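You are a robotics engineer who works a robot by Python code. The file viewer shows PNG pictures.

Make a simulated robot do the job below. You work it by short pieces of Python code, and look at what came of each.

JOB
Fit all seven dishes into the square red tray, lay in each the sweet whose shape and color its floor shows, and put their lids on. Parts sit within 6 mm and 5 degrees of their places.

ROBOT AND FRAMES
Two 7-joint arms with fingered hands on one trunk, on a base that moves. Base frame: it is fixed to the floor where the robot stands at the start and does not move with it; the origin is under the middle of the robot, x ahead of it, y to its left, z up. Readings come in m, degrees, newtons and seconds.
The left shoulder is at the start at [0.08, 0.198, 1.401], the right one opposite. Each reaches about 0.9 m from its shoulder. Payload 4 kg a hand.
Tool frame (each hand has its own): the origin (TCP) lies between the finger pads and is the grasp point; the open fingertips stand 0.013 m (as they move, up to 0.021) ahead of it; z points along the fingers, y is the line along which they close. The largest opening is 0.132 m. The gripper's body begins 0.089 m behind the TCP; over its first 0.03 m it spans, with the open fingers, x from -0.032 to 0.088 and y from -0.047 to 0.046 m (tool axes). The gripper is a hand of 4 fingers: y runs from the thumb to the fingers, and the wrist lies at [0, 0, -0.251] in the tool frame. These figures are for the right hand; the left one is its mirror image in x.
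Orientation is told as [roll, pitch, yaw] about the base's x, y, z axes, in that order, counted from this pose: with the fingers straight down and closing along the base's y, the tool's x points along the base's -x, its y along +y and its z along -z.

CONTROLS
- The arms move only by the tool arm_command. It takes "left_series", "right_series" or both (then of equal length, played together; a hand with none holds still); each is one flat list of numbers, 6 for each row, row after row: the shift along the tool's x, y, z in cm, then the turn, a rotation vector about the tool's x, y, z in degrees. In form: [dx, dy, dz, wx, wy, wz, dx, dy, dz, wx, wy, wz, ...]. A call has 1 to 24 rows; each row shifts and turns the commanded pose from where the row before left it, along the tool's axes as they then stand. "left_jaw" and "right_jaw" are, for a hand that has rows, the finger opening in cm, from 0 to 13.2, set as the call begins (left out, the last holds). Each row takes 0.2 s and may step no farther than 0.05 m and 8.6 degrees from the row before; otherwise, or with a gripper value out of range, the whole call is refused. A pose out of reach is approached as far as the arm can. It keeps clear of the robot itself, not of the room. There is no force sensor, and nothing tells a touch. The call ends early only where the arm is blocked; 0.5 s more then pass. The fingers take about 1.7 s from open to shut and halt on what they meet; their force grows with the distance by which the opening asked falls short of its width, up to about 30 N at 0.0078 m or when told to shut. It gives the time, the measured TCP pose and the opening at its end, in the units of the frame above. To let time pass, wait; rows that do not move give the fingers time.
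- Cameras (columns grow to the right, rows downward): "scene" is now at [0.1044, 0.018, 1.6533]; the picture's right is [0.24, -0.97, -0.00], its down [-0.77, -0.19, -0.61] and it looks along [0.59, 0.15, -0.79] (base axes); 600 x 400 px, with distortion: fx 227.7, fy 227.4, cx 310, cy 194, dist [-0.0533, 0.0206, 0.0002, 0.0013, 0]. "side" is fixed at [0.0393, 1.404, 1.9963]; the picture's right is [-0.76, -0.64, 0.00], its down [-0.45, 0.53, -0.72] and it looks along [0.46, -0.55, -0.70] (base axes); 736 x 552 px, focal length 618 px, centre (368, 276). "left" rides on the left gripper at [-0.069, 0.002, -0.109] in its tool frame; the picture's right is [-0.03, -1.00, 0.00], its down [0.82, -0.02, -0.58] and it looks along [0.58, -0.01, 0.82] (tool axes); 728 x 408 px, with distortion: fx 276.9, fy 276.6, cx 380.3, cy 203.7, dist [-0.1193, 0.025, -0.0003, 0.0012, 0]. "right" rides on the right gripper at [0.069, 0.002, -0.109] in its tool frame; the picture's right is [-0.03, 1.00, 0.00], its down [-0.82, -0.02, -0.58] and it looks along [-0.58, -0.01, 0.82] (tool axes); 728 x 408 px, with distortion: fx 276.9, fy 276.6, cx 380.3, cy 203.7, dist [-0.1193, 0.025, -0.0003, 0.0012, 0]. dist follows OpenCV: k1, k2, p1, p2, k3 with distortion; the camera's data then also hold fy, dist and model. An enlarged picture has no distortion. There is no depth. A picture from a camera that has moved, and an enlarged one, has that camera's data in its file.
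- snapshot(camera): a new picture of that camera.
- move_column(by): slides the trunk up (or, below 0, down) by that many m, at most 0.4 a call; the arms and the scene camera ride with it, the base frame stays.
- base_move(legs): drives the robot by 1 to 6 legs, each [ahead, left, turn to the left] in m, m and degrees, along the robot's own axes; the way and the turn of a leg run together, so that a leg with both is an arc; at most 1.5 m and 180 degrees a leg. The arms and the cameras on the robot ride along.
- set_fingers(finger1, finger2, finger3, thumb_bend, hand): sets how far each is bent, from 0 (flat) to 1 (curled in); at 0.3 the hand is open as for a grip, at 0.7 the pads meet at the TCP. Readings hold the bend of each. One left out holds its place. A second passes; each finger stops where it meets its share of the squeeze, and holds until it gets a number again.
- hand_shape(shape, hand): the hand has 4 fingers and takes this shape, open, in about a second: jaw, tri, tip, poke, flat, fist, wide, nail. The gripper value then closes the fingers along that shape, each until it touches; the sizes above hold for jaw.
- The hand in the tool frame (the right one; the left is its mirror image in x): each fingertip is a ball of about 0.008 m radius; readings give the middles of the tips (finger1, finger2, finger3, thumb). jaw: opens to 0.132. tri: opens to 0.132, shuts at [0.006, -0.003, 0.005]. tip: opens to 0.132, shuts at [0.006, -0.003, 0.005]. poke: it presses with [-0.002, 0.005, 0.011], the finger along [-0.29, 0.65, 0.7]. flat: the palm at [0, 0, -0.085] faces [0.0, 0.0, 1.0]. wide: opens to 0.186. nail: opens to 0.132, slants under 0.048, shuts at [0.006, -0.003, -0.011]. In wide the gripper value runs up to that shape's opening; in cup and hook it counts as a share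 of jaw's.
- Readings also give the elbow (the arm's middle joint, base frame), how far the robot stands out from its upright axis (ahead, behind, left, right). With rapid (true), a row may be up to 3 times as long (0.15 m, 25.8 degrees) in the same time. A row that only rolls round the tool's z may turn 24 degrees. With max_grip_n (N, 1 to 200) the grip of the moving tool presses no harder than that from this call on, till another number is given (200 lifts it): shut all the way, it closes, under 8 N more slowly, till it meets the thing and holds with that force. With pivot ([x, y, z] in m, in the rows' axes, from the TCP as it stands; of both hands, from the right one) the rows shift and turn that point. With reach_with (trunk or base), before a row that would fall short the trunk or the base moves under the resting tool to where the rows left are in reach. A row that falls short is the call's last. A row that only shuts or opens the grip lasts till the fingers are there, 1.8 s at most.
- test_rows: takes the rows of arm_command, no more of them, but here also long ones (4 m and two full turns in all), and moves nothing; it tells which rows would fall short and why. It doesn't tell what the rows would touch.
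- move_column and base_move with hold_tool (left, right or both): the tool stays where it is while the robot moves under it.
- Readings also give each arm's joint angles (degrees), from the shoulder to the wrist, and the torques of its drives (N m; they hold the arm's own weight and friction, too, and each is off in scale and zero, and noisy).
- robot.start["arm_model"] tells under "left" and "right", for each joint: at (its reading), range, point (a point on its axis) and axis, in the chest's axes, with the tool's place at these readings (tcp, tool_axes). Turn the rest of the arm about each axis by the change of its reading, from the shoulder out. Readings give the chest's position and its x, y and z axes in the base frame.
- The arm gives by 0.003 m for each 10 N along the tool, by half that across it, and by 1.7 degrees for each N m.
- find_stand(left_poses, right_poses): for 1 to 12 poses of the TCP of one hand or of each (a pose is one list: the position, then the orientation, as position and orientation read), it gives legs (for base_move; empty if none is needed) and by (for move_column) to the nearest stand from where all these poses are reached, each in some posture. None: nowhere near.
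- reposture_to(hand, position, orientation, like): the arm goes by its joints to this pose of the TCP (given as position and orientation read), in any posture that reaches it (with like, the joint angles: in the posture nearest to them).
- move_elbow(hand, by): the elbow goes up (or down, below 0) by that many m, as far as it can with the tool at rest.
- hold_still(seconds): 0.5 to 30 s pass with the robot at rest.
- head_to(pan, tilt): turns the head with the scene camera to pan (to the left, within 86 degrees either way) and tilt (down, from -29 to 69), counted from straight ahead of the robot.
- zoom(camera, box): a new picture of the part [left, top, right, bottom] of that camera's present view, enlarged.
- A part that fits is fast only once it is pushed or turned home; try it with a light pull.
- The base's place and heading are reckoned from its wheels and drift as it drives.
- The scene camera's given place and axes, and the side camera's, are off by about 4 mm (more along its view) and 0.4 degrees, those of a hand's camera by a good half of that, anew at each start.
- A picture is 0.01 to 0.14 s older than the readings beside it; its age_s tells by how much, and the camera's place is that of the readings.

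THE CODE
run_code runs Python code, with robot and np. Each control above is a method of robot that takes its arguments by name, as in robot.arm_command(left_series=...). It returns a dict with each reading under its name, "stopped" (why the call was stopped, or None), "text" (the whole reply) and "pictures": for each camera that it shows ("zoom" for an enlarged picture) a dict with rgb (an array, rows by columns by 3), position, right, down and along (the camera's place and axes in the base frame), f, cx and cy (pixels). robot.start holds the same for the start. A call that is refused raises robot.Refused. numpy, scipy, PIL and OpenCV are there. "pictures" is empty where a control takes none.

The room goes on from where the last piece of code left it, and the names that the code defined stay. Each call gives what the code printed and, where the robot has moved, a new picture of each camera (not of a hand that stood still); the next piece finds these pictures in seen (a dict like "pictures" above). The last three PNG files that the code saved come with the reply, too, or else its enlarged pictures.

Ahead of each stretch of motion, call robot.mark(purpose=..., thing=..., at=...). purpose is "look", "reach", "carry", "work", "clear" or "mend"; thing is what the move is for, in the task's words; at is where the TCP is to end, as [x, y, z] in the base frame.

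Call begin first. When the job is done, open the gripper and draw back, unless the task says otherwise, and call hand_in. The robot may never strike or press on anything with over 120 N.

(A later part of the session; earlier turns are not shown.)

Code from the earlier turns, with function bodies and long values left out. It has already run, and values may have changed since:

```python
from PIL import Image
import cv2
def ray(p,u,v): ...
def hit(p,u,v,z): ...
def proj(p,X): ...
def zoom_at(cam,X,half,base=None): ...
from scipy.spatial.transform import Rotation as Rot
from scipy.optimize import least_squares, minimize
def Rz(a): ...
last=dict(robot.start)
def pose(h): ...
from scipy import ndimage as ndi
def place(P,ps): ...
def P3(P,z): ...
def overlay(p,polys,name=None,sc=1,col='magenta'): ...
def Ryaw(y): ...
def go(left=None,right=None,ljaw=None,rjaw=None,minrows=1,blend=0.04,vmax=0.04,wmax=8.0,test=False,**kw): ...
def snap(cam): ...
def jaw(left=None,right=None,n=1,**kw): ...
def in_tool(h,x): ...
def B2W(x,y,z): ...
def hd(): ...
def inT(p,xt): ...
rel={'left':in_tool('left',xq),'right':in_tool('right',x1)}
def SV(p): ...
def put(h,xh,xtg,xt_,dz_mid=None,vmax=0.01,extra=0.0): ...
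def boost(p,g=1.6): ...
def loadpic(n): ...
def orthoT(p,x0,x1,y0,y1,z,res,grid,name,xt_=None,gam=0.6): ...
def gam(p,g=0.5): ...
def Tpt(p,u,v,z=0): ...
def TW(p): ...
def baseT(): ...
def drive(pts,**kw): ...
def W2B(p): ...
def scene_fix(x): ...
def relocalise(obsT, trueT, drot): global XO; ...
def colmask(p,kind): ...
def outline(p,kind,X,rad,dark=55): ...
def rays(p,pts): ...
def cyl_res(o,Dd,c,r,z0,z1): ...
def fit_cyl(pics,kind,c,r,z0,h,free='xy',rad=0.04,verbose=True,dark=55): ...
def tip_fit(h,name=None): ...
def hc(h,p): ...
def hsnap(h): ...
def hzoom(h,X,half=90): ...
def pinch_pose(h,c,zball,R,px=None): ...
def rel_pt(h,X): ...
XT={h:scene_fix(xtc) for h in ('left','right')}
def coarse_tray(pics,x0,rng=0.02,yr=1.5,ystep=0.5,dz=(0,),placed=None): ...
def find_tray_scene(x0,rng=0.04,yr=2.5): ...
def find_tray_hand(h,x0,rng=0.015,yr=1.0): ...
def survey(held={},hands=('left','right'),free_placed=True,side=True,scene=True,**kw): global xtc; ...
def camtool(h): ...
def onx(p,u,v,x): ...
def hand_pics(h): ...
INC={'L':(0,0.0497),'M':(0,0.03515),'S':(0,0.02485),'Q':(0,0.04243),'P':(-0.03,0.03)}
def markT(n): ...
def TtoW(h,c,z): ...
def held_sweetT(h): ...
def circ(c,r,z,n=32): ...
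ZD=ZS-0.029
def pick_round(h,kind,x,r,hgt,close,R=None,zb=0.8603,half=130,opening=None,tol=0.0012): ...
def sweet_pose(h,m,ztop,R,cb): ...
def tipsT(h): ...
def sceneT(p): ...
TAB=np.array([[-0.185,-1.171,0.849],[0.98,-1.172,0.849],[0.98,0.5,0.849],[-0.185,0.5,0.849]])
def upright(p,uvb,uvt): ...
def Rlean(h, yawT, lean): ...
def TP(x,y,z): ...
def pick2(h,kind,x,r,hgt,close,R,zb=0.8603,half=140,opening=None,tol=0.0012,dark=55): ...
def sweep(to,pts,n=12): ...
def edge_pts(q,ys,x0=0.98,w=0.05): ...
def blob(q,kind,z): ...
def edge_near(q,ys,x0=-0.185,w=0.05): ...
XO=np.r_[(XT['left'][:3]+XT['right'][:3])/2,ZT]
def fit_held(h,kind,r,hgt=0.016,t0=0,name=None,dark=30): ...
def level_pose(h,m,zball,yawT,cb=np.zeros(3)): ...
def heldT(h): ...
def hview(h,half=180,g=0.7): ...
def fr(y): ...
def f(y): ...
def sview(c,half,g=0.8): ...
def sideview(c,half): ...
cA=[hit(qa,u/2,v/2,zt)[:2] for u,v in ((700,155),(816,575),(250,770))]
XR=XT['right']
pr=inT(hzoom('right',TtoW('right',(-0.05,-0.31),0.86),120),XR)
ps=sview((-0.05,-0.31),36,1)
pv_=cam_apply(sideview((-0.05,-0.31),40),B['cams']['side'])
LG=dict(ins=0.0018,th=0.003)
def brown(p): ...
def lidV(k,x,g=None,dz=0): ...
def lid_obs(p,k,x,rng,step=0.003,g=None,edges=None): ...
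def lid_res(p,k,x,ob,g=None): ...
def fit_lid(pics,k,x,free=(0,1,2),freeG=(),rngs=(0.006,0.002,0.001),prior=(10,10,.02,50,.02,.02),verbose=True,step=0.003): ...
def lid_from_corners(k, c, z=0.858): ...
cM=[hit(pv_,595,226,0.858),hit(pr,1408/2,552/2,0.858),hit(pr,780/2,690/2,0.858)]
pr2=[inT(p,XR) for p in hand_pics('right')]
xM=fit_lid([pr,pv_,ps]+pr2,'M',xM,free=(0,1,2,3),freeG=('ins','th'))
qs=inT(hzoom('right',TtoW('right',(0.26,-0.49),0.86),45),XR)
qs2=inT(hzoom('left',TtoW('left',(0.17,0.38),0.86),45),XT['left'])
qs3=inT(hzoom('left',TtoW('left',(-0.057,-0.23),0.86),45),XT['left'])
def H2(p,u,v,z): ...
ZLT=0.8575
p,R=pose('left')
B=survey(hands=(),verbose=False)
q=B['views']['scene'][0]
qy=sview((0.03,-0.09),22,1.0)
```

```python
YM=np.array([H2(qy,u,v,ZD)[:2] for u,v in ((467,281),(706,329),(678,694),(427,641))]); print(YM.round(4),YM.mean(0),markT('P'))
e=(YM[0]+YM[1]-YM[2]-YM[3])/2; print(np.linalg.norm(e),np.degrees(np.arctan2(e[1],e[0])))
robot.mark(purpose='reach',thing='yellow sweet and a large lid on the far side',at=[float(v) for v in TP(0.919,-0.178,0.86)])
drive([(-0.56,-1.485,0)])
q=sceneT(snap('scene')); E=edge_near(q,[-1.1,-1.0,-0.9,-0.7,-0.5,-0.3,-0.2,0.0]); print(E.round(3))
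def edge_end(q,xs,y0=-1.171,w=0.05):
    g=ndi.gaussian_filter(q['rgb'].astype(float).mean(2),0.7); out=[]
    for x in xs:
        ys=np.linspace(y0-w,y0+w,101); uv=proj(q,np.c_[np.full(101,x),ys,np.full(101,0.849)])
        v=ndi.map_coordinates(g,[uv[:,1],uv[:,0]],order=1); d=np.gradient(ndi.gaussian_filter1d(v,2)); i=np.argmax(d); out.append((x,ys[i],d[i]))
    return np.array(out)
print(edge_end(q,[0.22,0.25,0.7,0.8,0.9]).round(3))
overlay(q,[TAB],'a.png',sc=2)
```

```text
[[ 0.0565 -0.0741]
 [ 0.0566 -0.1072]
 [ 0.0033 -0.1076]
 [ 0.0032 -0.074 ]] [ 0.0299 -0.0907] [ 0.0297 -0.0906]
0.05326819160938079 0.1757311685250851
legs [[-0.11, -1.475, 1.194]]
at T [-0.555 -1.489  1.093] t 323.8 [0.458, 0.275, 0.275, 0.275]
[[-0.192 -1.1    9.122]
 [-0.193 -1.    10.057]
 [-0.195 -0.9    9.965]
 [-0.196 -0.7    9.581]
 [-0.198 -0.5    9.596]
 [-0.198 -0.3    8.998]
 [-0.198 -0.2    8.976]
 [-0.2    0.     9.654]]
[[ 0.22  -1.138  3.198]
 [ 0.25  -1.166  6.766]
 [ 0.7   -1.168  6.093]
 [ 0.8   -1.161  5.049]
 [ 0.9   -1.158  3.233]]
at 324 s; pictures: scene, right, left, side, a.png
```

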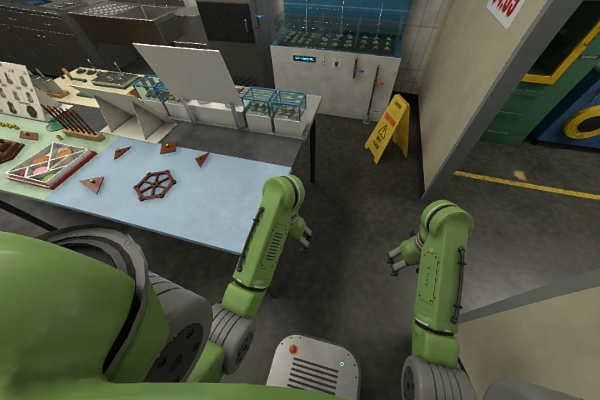

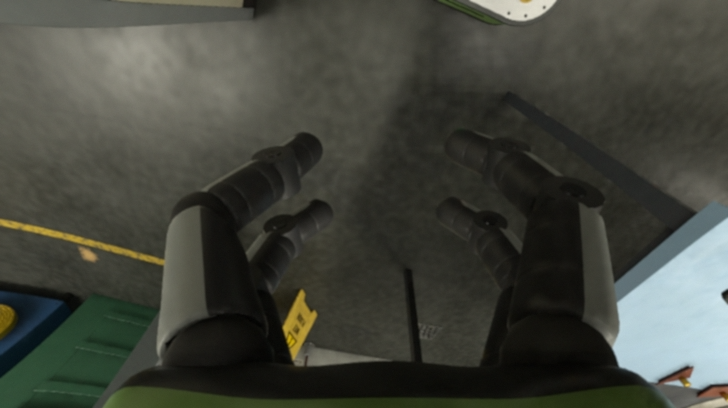

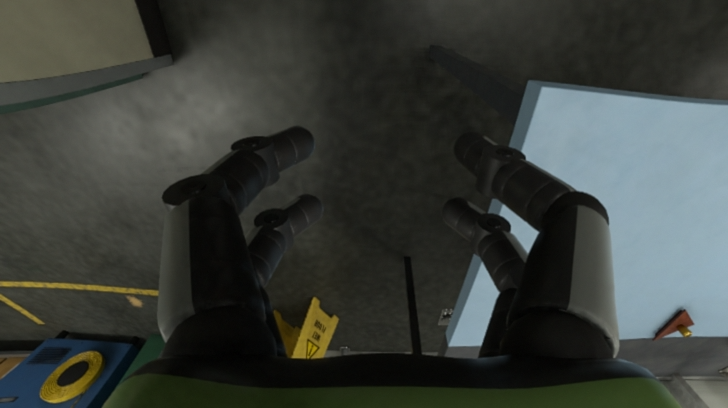

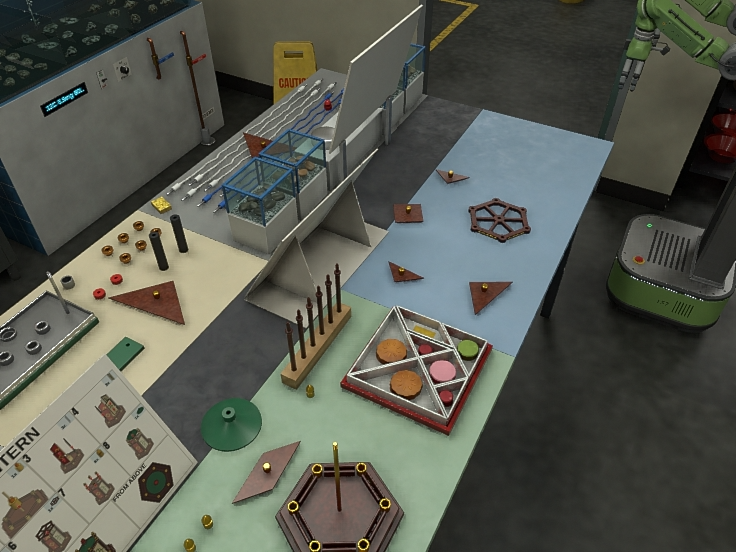

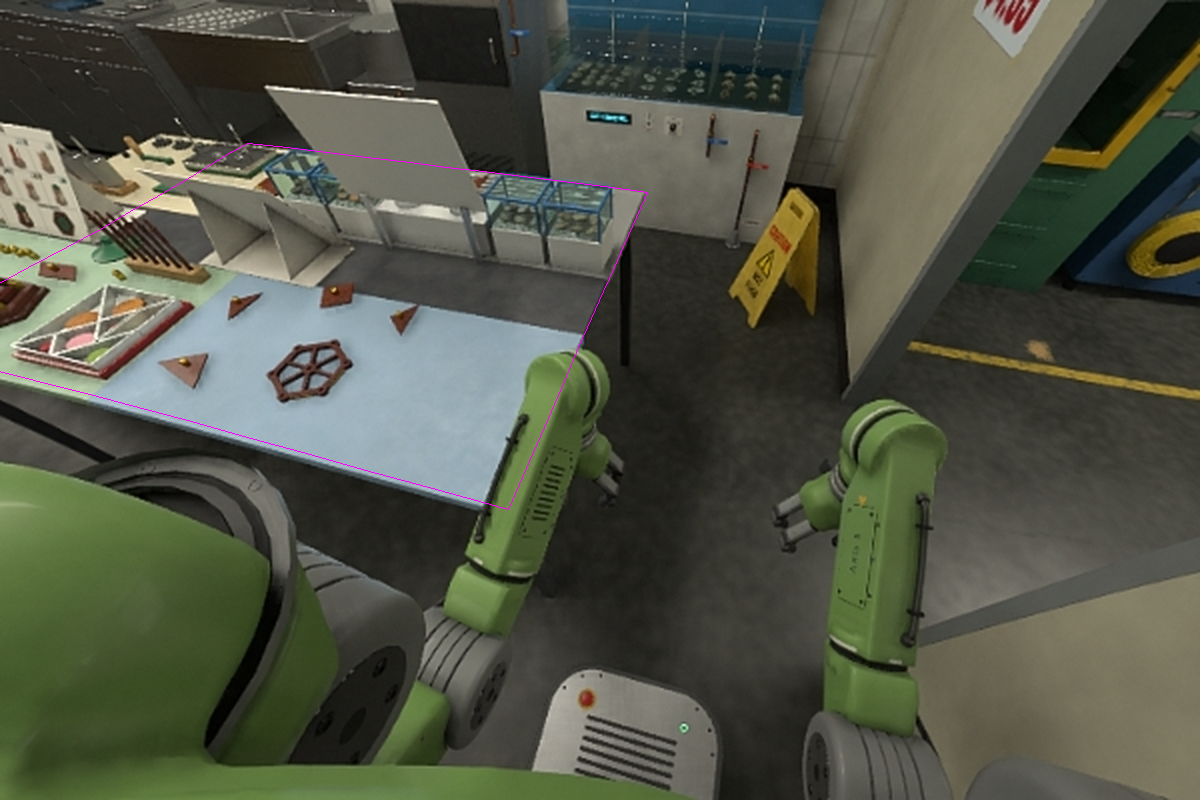

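```python
relocalise((-0.192,-1.169),(-0.185,-1.171),0.45)
r=drive([(0.925,-1.484,0)])
ql=inT(hsnap('left'),XO)
def sign_foot(q):
    m=ndi.binary_opening(colmask(q,'yellow'),iterations=1); lab,n=ndi.label(m); i=1+np.argmax(ndi.sum(m,lab,range(1,n+1))); yy,xx=np.nonzero(lab==i)
    P=np.array([hit(q,u,v,0.0) for u,v in zip(xx[::3],yy[::3])]); return P[np.argmin(P[:,0])]
f=sign_foot(ql); print(f)
if not r.get('stopped') and np.linalg.norm(f[:2]-[1.318,-1.693])<0.03:
    drive([(1.275,-1.135,90)])
    q=sceneT(snap('scene')); E=edge_pts(q,[-0.1,0,0.1,0.2,0.3,0.4,0.6,0.8]); print(E.round(3))
    yb=blob(sceneT(zoom_at('scene',TP(0.919,-0.178,0.86),22)),'yellow',0.857); print(yb)
```

```text
XO [ 0.3922  0.6583 17.4041  0.8505] base [-0.551 -1.488  0.643]
legs [[1.476, -0.004, -0.643]]
at T [ 0.922 -1.476  0.125] t 332.2 [0.459, 0.275, 0.275, 0.275]
[ 1.3064 -1.6847  0.    ]
legs [[0.544, -0.01, 89.875]]
at T [ 1.266 -1.132 91.308] t 336.6 [0.457, 0.275, 0.275, 0.275]
[[  0.954  -0.1   -12.483]
 [  0.951   0.    -10.515]
 [  0.952   0.1    -9.759]
 [  0.951   0.2    -9.335]
 [  0.948   0.3    -9.587]
 [  0.95    0.4    -8.218]
 [  0.947   0.6    -9.503]
 [  0.943   0.8    -8.454]]
[ 0.8993 -0.1559  0.857 ]
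at 337 s; pictures: scene, right, left, side, 757_zoom.png
```

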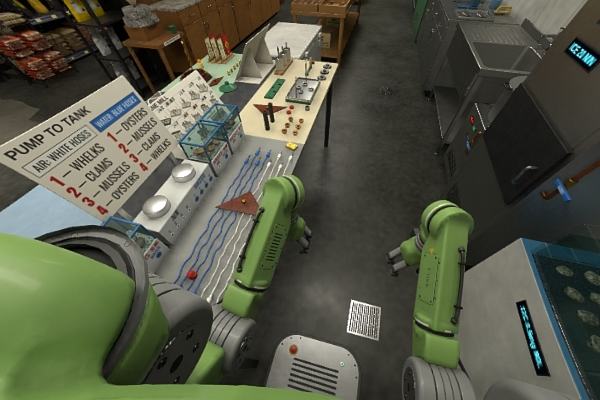

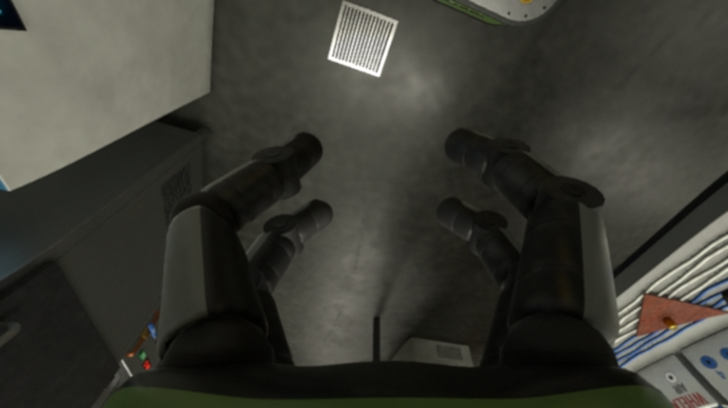

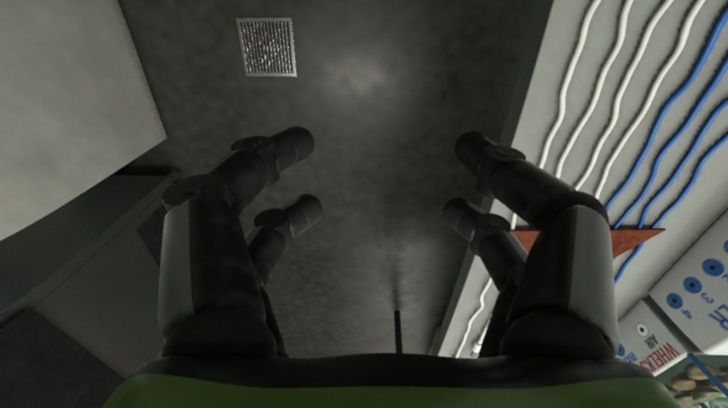

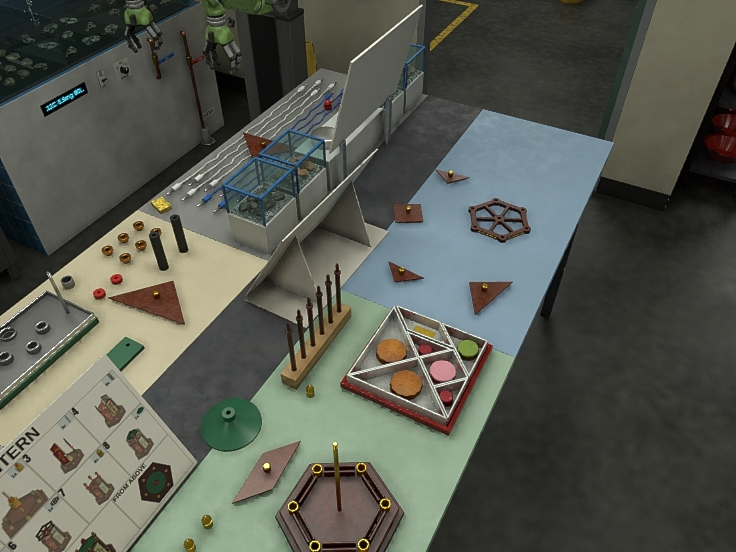

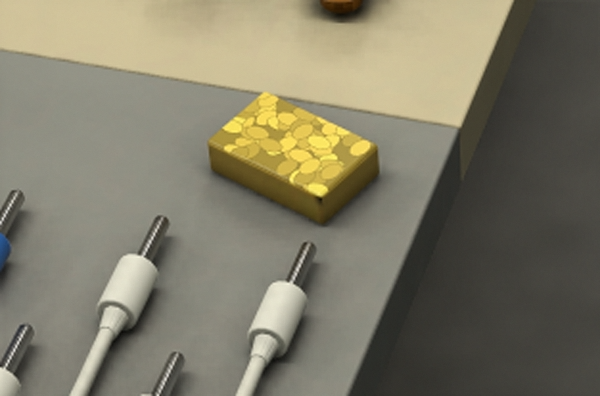

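```python
relocalise(yb[:2],(0.920,-0.1808),np.degrees(-np.polyfit(E[:,1],E[:,0],1)[0]))
drive([(1.325,-0.385,180)])
ql=[inT(p,XO) for p in hand_pics('left')]
xA=lid_from_corners('L',cA[::-1] if False else [cA[0],cA[2],cA[1]]); print(xA)
xA=fit_lid(ql,'L',xA,rngs=(0.02,0.008,0.003,0.001))
pl_=inT(hsnap('left'),XO); overlay(pl_,[lidV('L',xA)],'a.png',sc=2,col='cyan')
py=inT(hzoom('right',TP(0.919,-0.178,0.86),80),XO); Image.fromarray(py['rgb']).resize((1456,818)).save('b.png')
```

```text
XO [ 0.3662  0.666  18.0091  0.8505] base [ 1.276 -1.16  90.703]
legs [[0.566, -0.65, 89.297]]
at T [   1.315   -0.392 -179.859] t 341.9 [0.459, 0.275, 0.275, 0.275]
[ 0.8436 -0.6318  2.0332  0.858   0.      0.    ]
lid L [ 0.8268 -0.6361  1.7023  0.858   0.      0.    ] {} [('13/58', 0.67), ('21/40', 0.4), ('72/77', 0.07)] rms 0.38
at 342 s; pictures: scene, right, left, side, a.png, b.png
```

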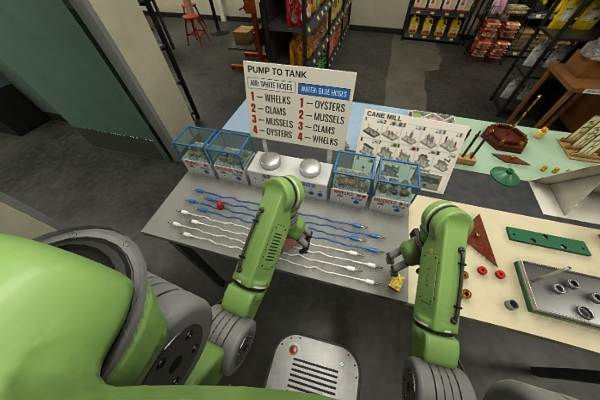

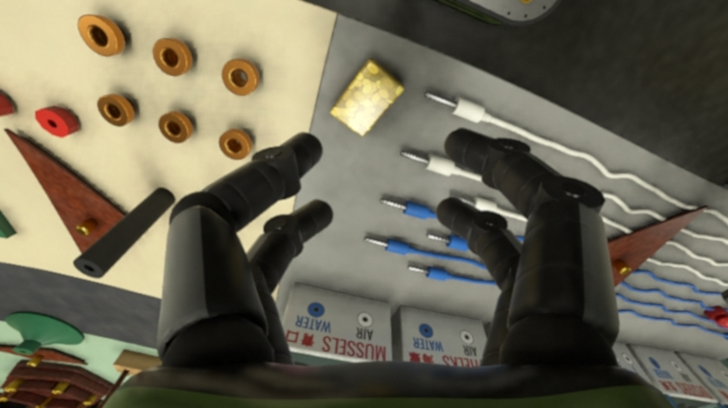

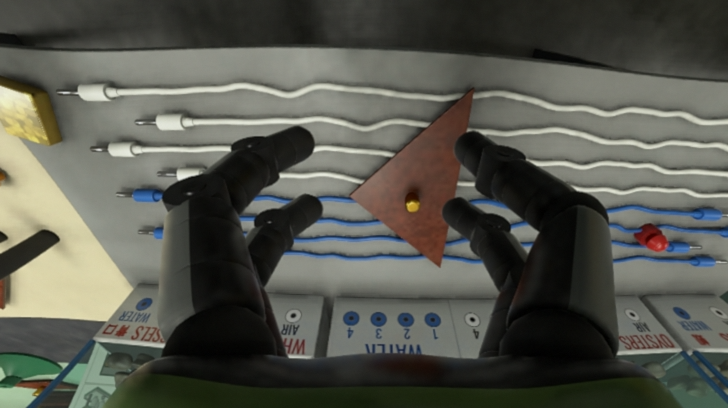

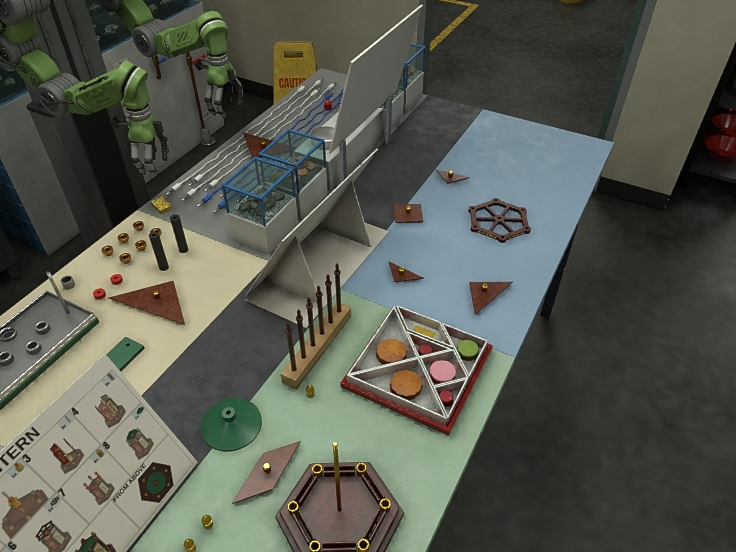

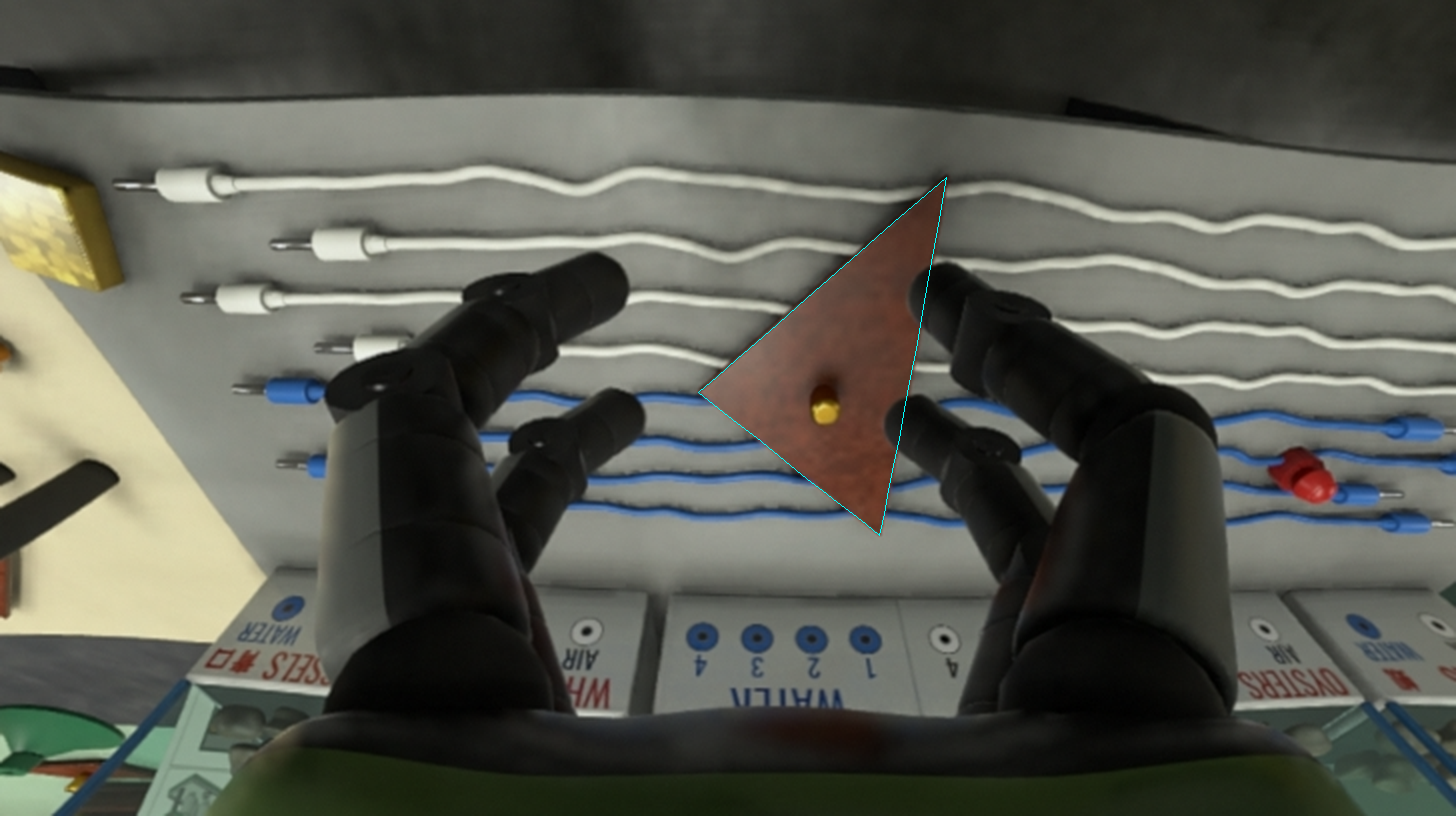

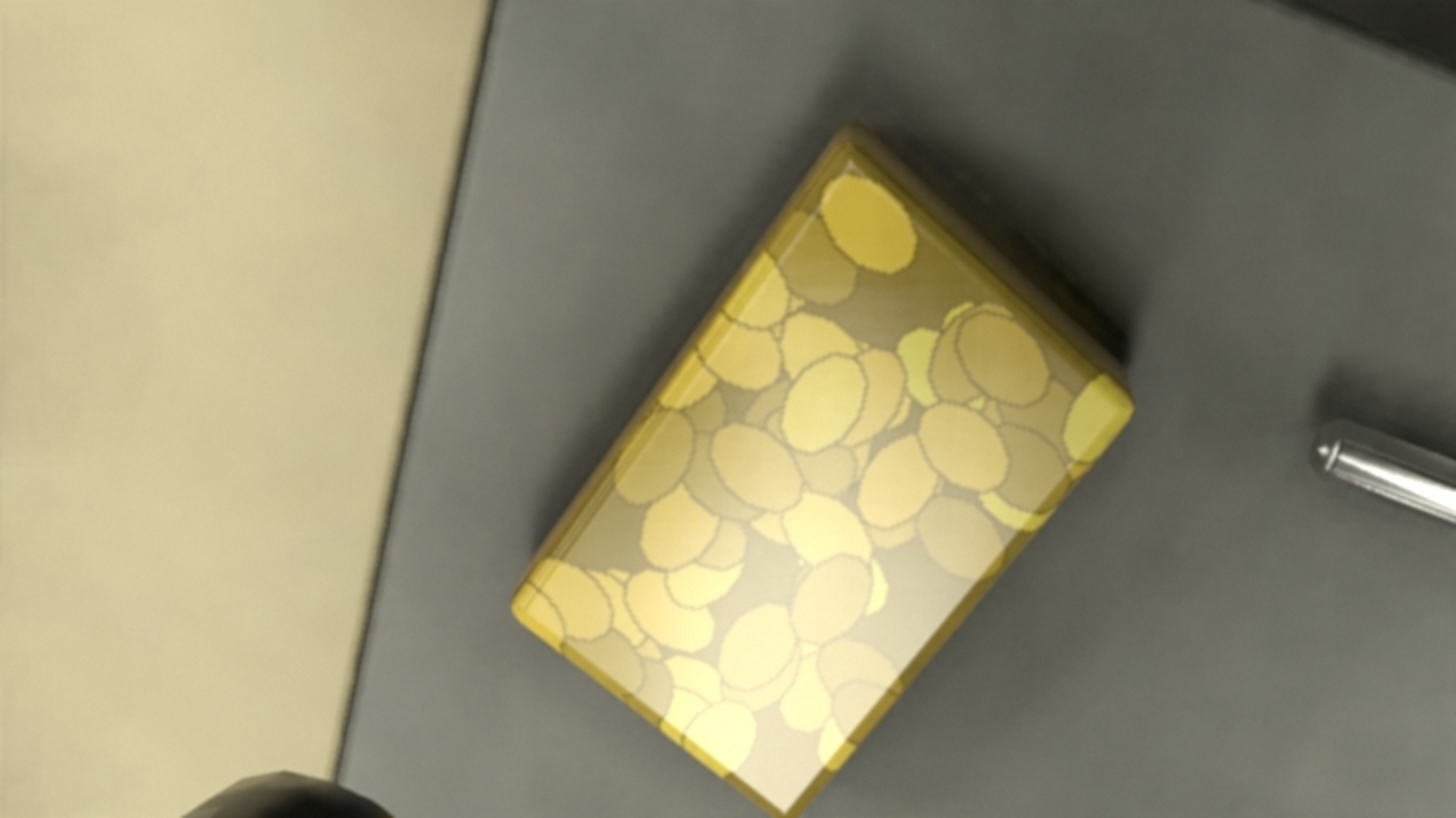

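```python
def bar_from(p,uvs,z=0.864,sc=2):
    c=np.array([hit(p,u/sc-0.25,v/sc-0.25,z)[:2] for u,v in uvs]); e=(c[0]+c[1]-c[2]-c[3])/2; w=(c[1]+c[2]-c[0]-c[3])/2
    a=np.degrees(np.arctan2(e[1],e[0])); print('bar',c.mean(0).round(4),'len',np.linalg.norm(e).round(4),'wid',np.linalg.norm(w).round(4),'dir',a.round(2),np.degrees(np.arctan2(w[1],w[0])).round(2)); return np.r_[c.mean(0),a]
yb=bar_from(py,[(849,137),(1134,405),(787,822),(511,607)])
def knobT(k,x,hgt=0.0125): return np.r_[INC[k],hgt]@Rot.from_euler('xyz',[x[4],x[5],x[2]],degrees=True).as_matrix().T+np.array(x)[[0,1,3]]
PXK={'right':0.0186,'left':-0.0173}
kA=knobT('L',xA); print(kA)
RA=Rlean('left',xA[2],0); pA=pinch_pose('left',TP(*kA),ZLT+0.0125,RA,PXK['left'])
RY=Rlean('right',yb[2],0); pY=(TP(yb[0],yb[1],0.8603+0.005),RY)
Wl=[(pA[0]+[0,0,0.055],RA)]; Wr=[(pY[0]+[0,0,0.055],RY)]
t=go(left=Wl+[pA],right=Wr+[pY],test=True)
if 'fall short' not in t['text']:
    robot.mark(purpose='reach',thing='yellow sweet and large lid',at=[float(v) for v in pY[0]])
    go(left=Wl,right=Wr,ljaw=3.6)
    ql=[inT(p,XO) for p in hand_pics('left')]
    xA=fit_lid(ql,'L',xA,rngs=(0.006,0.002,0.001)); fit_lid(ql,'L',xA,free=(0,1,2,3),rngs=(0.002,0.001))
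    kA=knobT('L',xA); qk=inT(hzoom('left',TP(*kA),70),XO)
    overlay(qk,[circ(kA,0.008,ZLT+0.0185),circ(kA,0.008,ZLT+0.006),circ(kA,0.0055,ZLT+0.0206)],'a.png',sc=2,col='cyan')
    py=inT(hzoom('right',TP(yb[0],yb[1],0.86),125),XO); Image.fromarray(py['rgb']).resize((1456,818)).save('b.png')
```

```text
bar [ 0.9141 -0.185 ] len 0.0567 wid 0.0366 dir -21.14 -111.53
[ 0.8253 -0.5865  0.8705]
9 rows; every row is in reach
left fingertips at the last pose, as now bent (base frame): [[1.319, 0.4, 0.869], [1.285, 0.388, 0.869], [1.311, 0.314, 0.869], [1.345, 0.326, 0.87]]
right fingertips at the last pose, as now bent (base frame): [[1.309, 0.737, 0.861], [1.273, 0.739, 0.861], [1.277, 0.809, 0.861], [1.313, 0.807, 0.859]]
left 8 rows; at [1.315  0.3582 0.9288] [-0.1, 0.1, 19.7] err mm [-1.1  0.6 -1.2] deg [-0.13  0.06 -0.01] gap 0.0346 q [0, -6, 50, 61, 132, 132, 44]
right 8 rows; at [1.2931 0.7743 0.9201] [0.0, 0.1, 177.0] err mm [ 0.4  1.7 -0.2] deg [-0.01 -0.1   0.13] gap 0.0541 q [2, -24, 44, 90, 125, 142, 54]
lid L [ 0.8251 -0.6328  1.5989  0.858   0.      0.    ] {} [('0/0', None), ('17/25', 0.02), ('58/58', 0.0)] rms 0.20
lid L [ 0.826  -0.634   1.566   0.8612  0.      0.    ] {} [('16/16', 0.01), ('18/25', 0.02), ('56/56', 0.0)] rms 0.20
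at 344 s; pictures: scene, right, left, side, a.png, b.png
```

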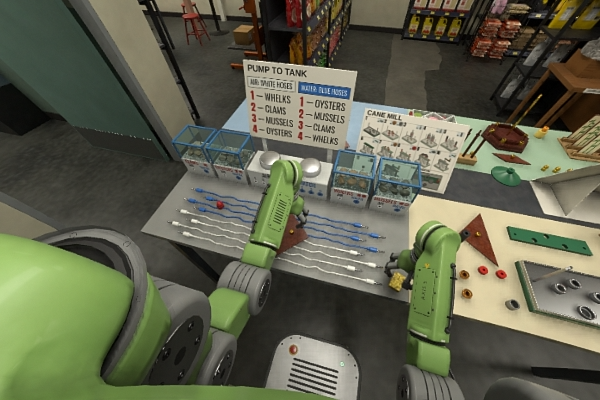

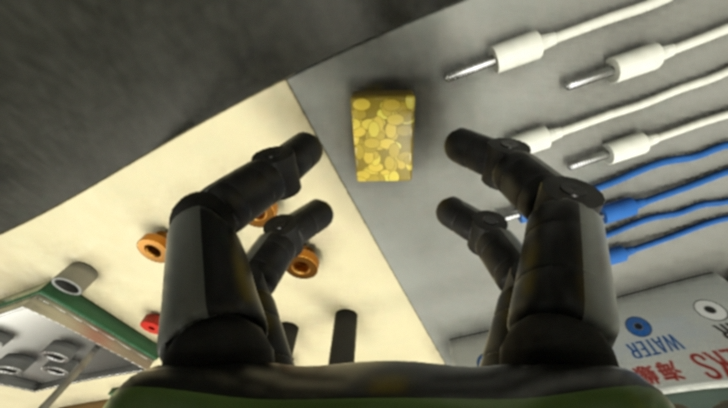

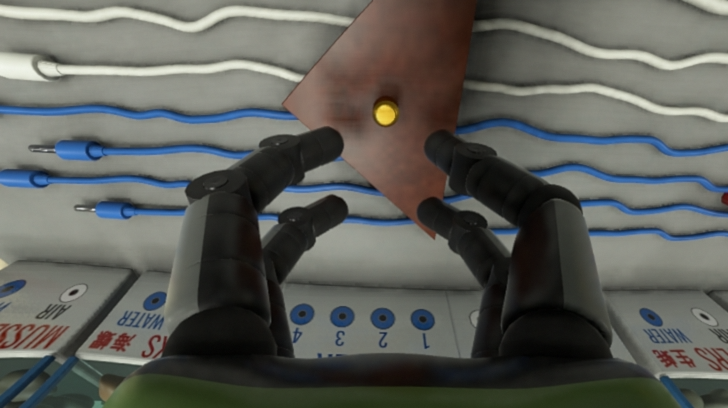

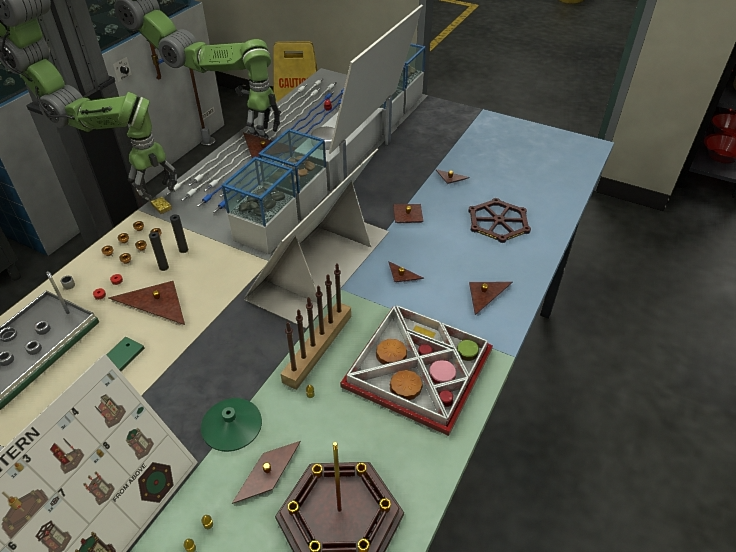

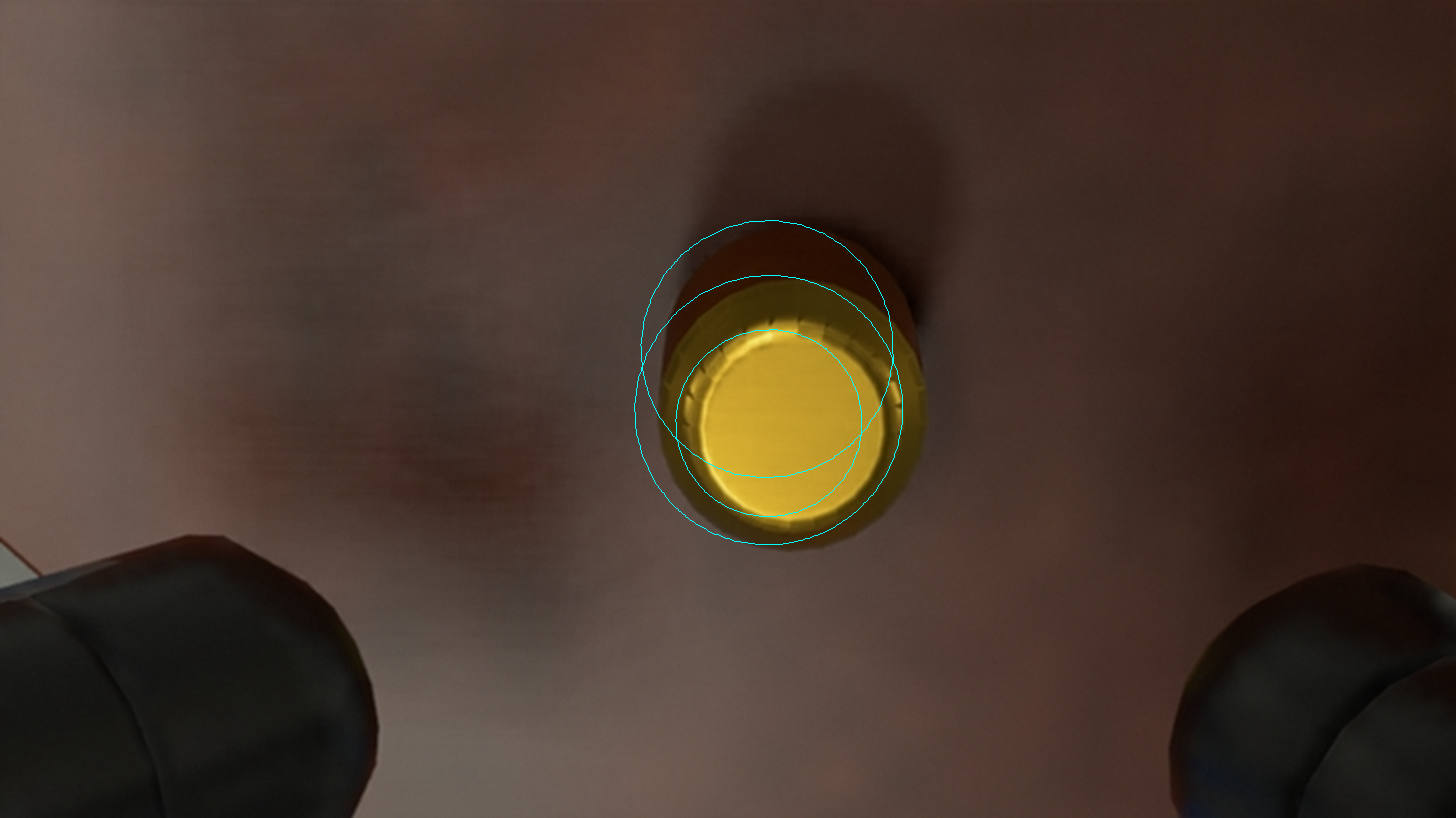

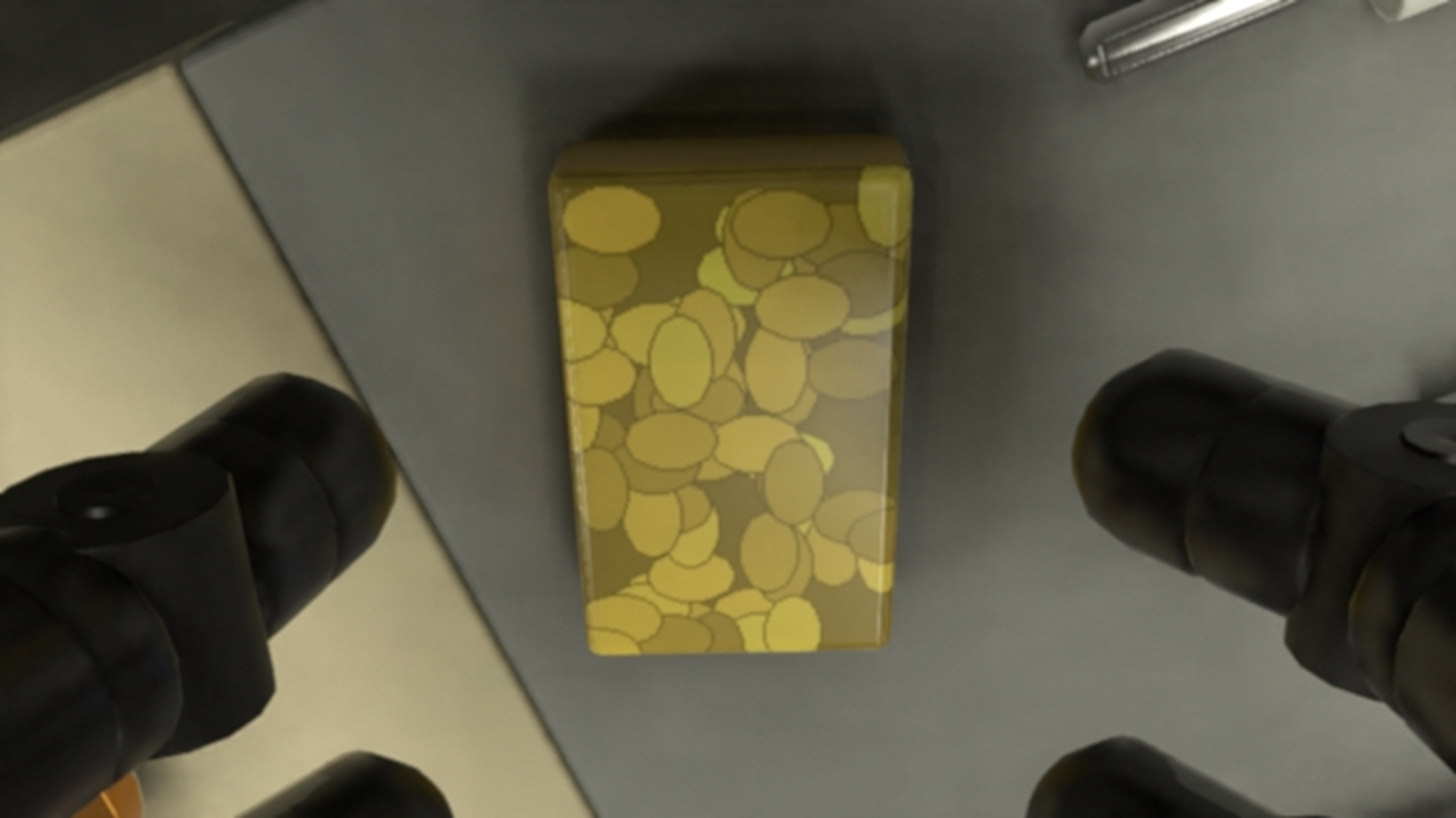

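```python
x=fit_lid([pl_]+ql,'L',xA,free=(0,1,2,3),freeG=('ins',),rngs=(0.003,0.0015))
def find_knob(q,K,zp,verbose=True):
    a=ndi.gaussian_filter(q['rgb'].astype(float),(0.8,0.8,0)); R_,G_,B_=a[...,0],a[...,1],a[...,2]
    m=((G_-B_)/(R_+8)>0.42)&(G_>0.66*R_)&(G_<1.05*R_); m=ndi.binary_fill_holes(ndi.binary_closing(ndi.binary_opening(m,iterations=1),iterations=3)); lab,n=ndi.label(m)
    best=None
    for i in range(1,n+1):
        yy,xx=np.nonzero(lab==i)
        if len(yy)<150: continue
        c=hit(q,xx.mean(),yy.mean(),zp+0.0185); d=np.linalg.norm(c[:2]-K[:2])
        if d<0.015 and (best is None or len(yy)>best[0]): best=(len(yy),i,c)
    cs,_=cv2.findContours((lab==best[1]).astype(np.uint8),cv2.RETR_EXTERNAL,cv2.CHAIN_APPROX_NONE); pts=cs[0][::2,0]
    P=np.array([hit(q,u,v,zp+0.0185)[:2] for u,v in pts])
    s=least_squares(lambda y:(np.linalg.norm(P-y[:2]/1e3,axis=1)-y[2]/1e3)*1e3,np.r_[best[2][:2]*1e3,8],loss='cauchy',f_scale=0.2)
    if verbose: print('knob',s.x.round(2),'inl %d/%d'%((abs(s.fun)<0.3).sum(),len(P)))
    return s.x[:2]/1e3
kk=find_knob(qk,kA,ZLT); print(knobT('L',x))
yb=bar_from(py,[(550,177),(912,165),(890,650),(590,657)])
```

```text
lid L [ 0.8252 -0.6344  1.3625  0.8583  0.      0.    ] {'ins': np.float64(1.05)} [('16/29', -0.05), ('55/69', -0.0), ('55/57', -0.03)] rms 0.31
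knob [ 823.81 -584.62    7.76] inl 171/187
[ 0.824  -0.5847  0.8708]
bar [ 0.9153 -0.1834] len 0.0576 wid 0.0374 dir -20.99 -110.72
at 344 s; pictures: none, as the robot has not moved
```

```python
LG['ins']=0.0013; ZLT=0.858
xA=np.r_[x[:3],ZLT,0,0]
RA=Rlean('left',xA[2],0); pA=pinch_pose('left',TP(kk[0],kk[1],0),ZLT+0.0125,RA,PXK['left'])
RY=Rlean('right',yb[2],0); pY=(TP(yb[0],yb[1],0.8603+0.005),RY)
r=go(left=[(pA[0]+[0,0,0.018],RA,0.025),pA+(0.012,)],right=[(pY[0]+[0,0,0.018],RY,0.025),pY+(0.012,)],blend=0.005)
qk=inT(hzoom('left',TP(kk[0],kk[1],0.875),90),XO); kk=find_knob(qk,kk,ZLT); d=rel_pt('left',TP(kk[0],kk[1],ZLT+0.0125)); print('knob rel',d)
overlay(qk,[circ(kk,0.008,ZLT+0.0185),circ(kk,0.008,ZLT+0.006),circ(kk,0.0055,ZLT+0.0206)],'a.png',sc=1,col='cyan')
print('bar rel',rel_pt('right',TP(yb[0],yb[1],0.8603)))
py=inT(hzoom('right',TP(yb[0],yb[1],0.86),150),XO)
def barV(b,z): return P3(place([[-.029,-.018],[.029,-.018],[.029,.018],[-.029,.018]],b),z)
overlay(py,[barV(yb,0.864)],'b.png',col='cyan')
```

```text
left 5 rows; at [1.314  0.3575 0.8766] [-0.1, -0.1, 19.2] err mm [-0.1 -1.4  1.1] deg [-0.06 -0.13 -0.17] gap 0.0346 q [-1, -3, 41, 60, 138, 121, 50]
right 5 rows; at [1.2922 0.773  0.8664] [0.0, 0.2, 177.1] err mm [-1.2 -1.6  1.1] deg [-0.01 -0.2   0.08] gap 0.0541 q [2, -20, 33, 90, 134, 128, 63]
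knob [ 824.69 -586.08    7.7 ] inl 181/196
knob rel [-0.0187 -0.0001  0.0061]
bar rel [ 0.0011 -0.0016  0.0061]
at 345 s; pictures: scene, right, left, side, a.png, b.png
```

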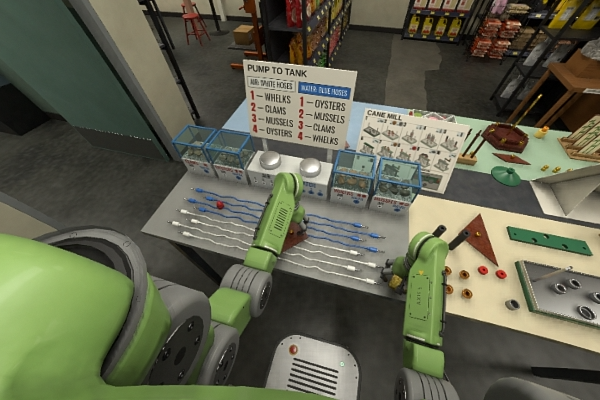

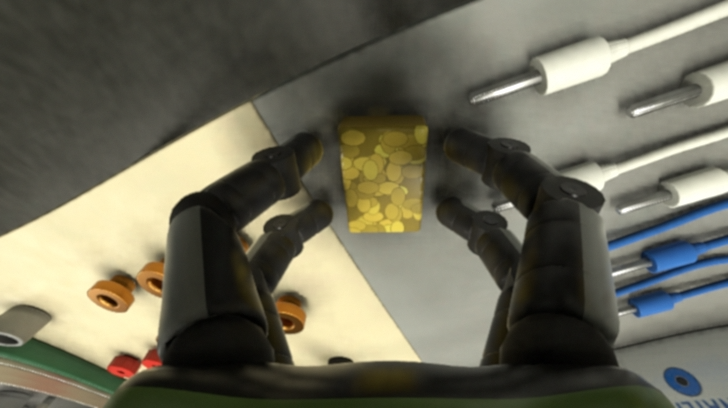

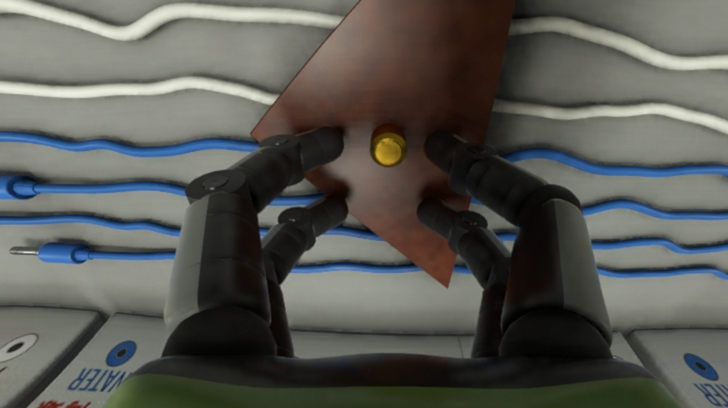

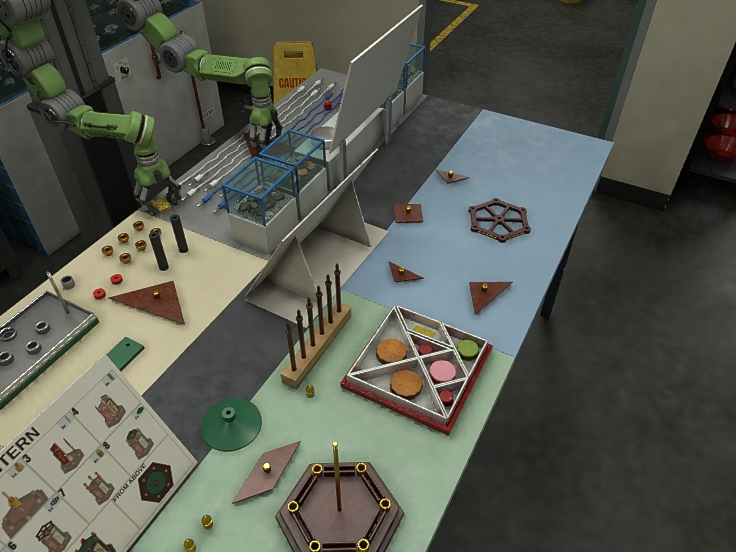

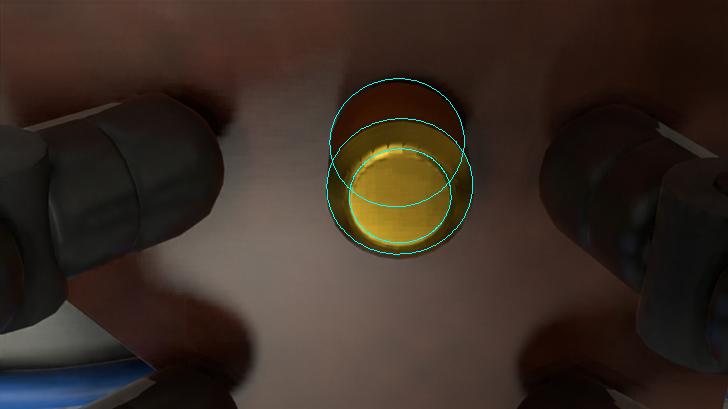

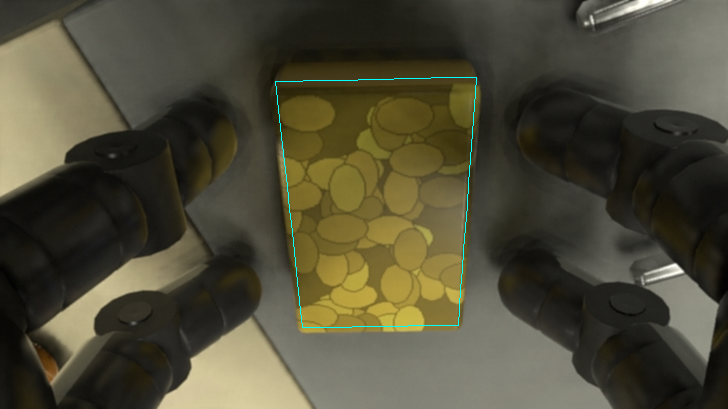

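```python
jaw(left=1.0,right=3.1,n=1)
pl,Rl=pose('left'); pr_,Rr=pose('right')
robot.mark(purpose='carry',thing='yellow sweet and large lid to the tray',at=[float(v) for v in TP(0.03,-0.09,0.97)])
r=go(left=[(pl+[0,0,0.04],Rl,0.02),(B2W(0.42,0.16,1.0),Ryaw(hd()+180))],right=[(pr_+[0,0,0.04],Rr,0.02),(B2W(0.42,-0.17,1.0),Ryaw(hd()))])
print(last['left_fingertips'],last['right_fingertips'])
def lid_guess(h,k,yawrel):
    # lid hanging from the knob; yawrel: lid yaw minus tool yaw
    p,R=pose(h); K=p+R@np.array([PXK[h],0,0.0055]); y=last[h+'_orientation'][2]+yawrel
    return np.r_[K[:2]-Rz(y)@np.array(INC[k]),y,K[2]-0.0125,0,0]
ql=hand_pics('left'); x=lid_guess('left','L',0.0); x=fit_lid(ql,'L',x,free=(0,1,2,3,4,5),rngs=(0.008,0.003,0.0015),prior=(100,100,.1,300,.05,.05))
rel['left']=in_tool('left',x); print(rel_pt('left',knobT('L',x)))
overlay(hsnap('left'),[lidV('L',x)],'a.png',sc=2,col='cyan')
```

```text
left gap 0.0103 bend [0.66, 0.72, 0.72, 0.67] tips [[-18.5, 14.7, 4.7], [18.0, 5.5, 1.8], [18.0, -5.9, 1.9], [-18.6, -12.5, 4.9]] [1.3141, 0.3574, 0.8765] [-0.1, -0.1, 19.2]
right gap 0.0362 bend [0.61, 0.61, 0.61, 0.59] tips [[17.7, 24.0, 3.1], [-17.3, 23.9, 4.4], [-18.4, -24.3, 4.3], [18.0, -24.1, 3.7]] [1.2922, 0.7731, 0.8664] [0.0, 0.1, 177.1]
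left 8 rows; at [1.3883 0.4178 0.9999] [0.1, 0.1, 18.4] err mm [ 1.7  1.3 -0.1] deg [0.06 0.13 0.24] gap 0.0108 q [-6, -28, 67, 78, 112, 157, 29]
right 8 rows; at [1.2843 0.7303 0.9998] [-0.2, -0.3, -162.2] err mm [ 0.6  0.2 -0.2] deg [ 0.1   0.35 -0.36] gap 0.0363 q [-5, -29, 67, 78, 113, 156, 28]
[[-0.0178, 0.0155, 0.0047], [0.0177, 0.0121, 0.0051], [0.0193, -0.0128, 0.004], [-0.0185, -0.0127, 0.0058]] [[0.0177, 0.024, 0.0031], [-0.0173, 0.0239, 0.0044], [-0.0184, -0.0243, 0.0043], [0.018, -0.0241, 0.0037]]
lid L [ 1.4177  0.3833 22.7902  0.9811 -0.8036 -2.7025] {} [('29/29', -0.01), ('6/7', -0.01), ('25/25', -0.0)] rms 0.11
[-0.0126  0.0077  0.007 ]
at 349 s; pictures: scene, right, left, side, a.png
```

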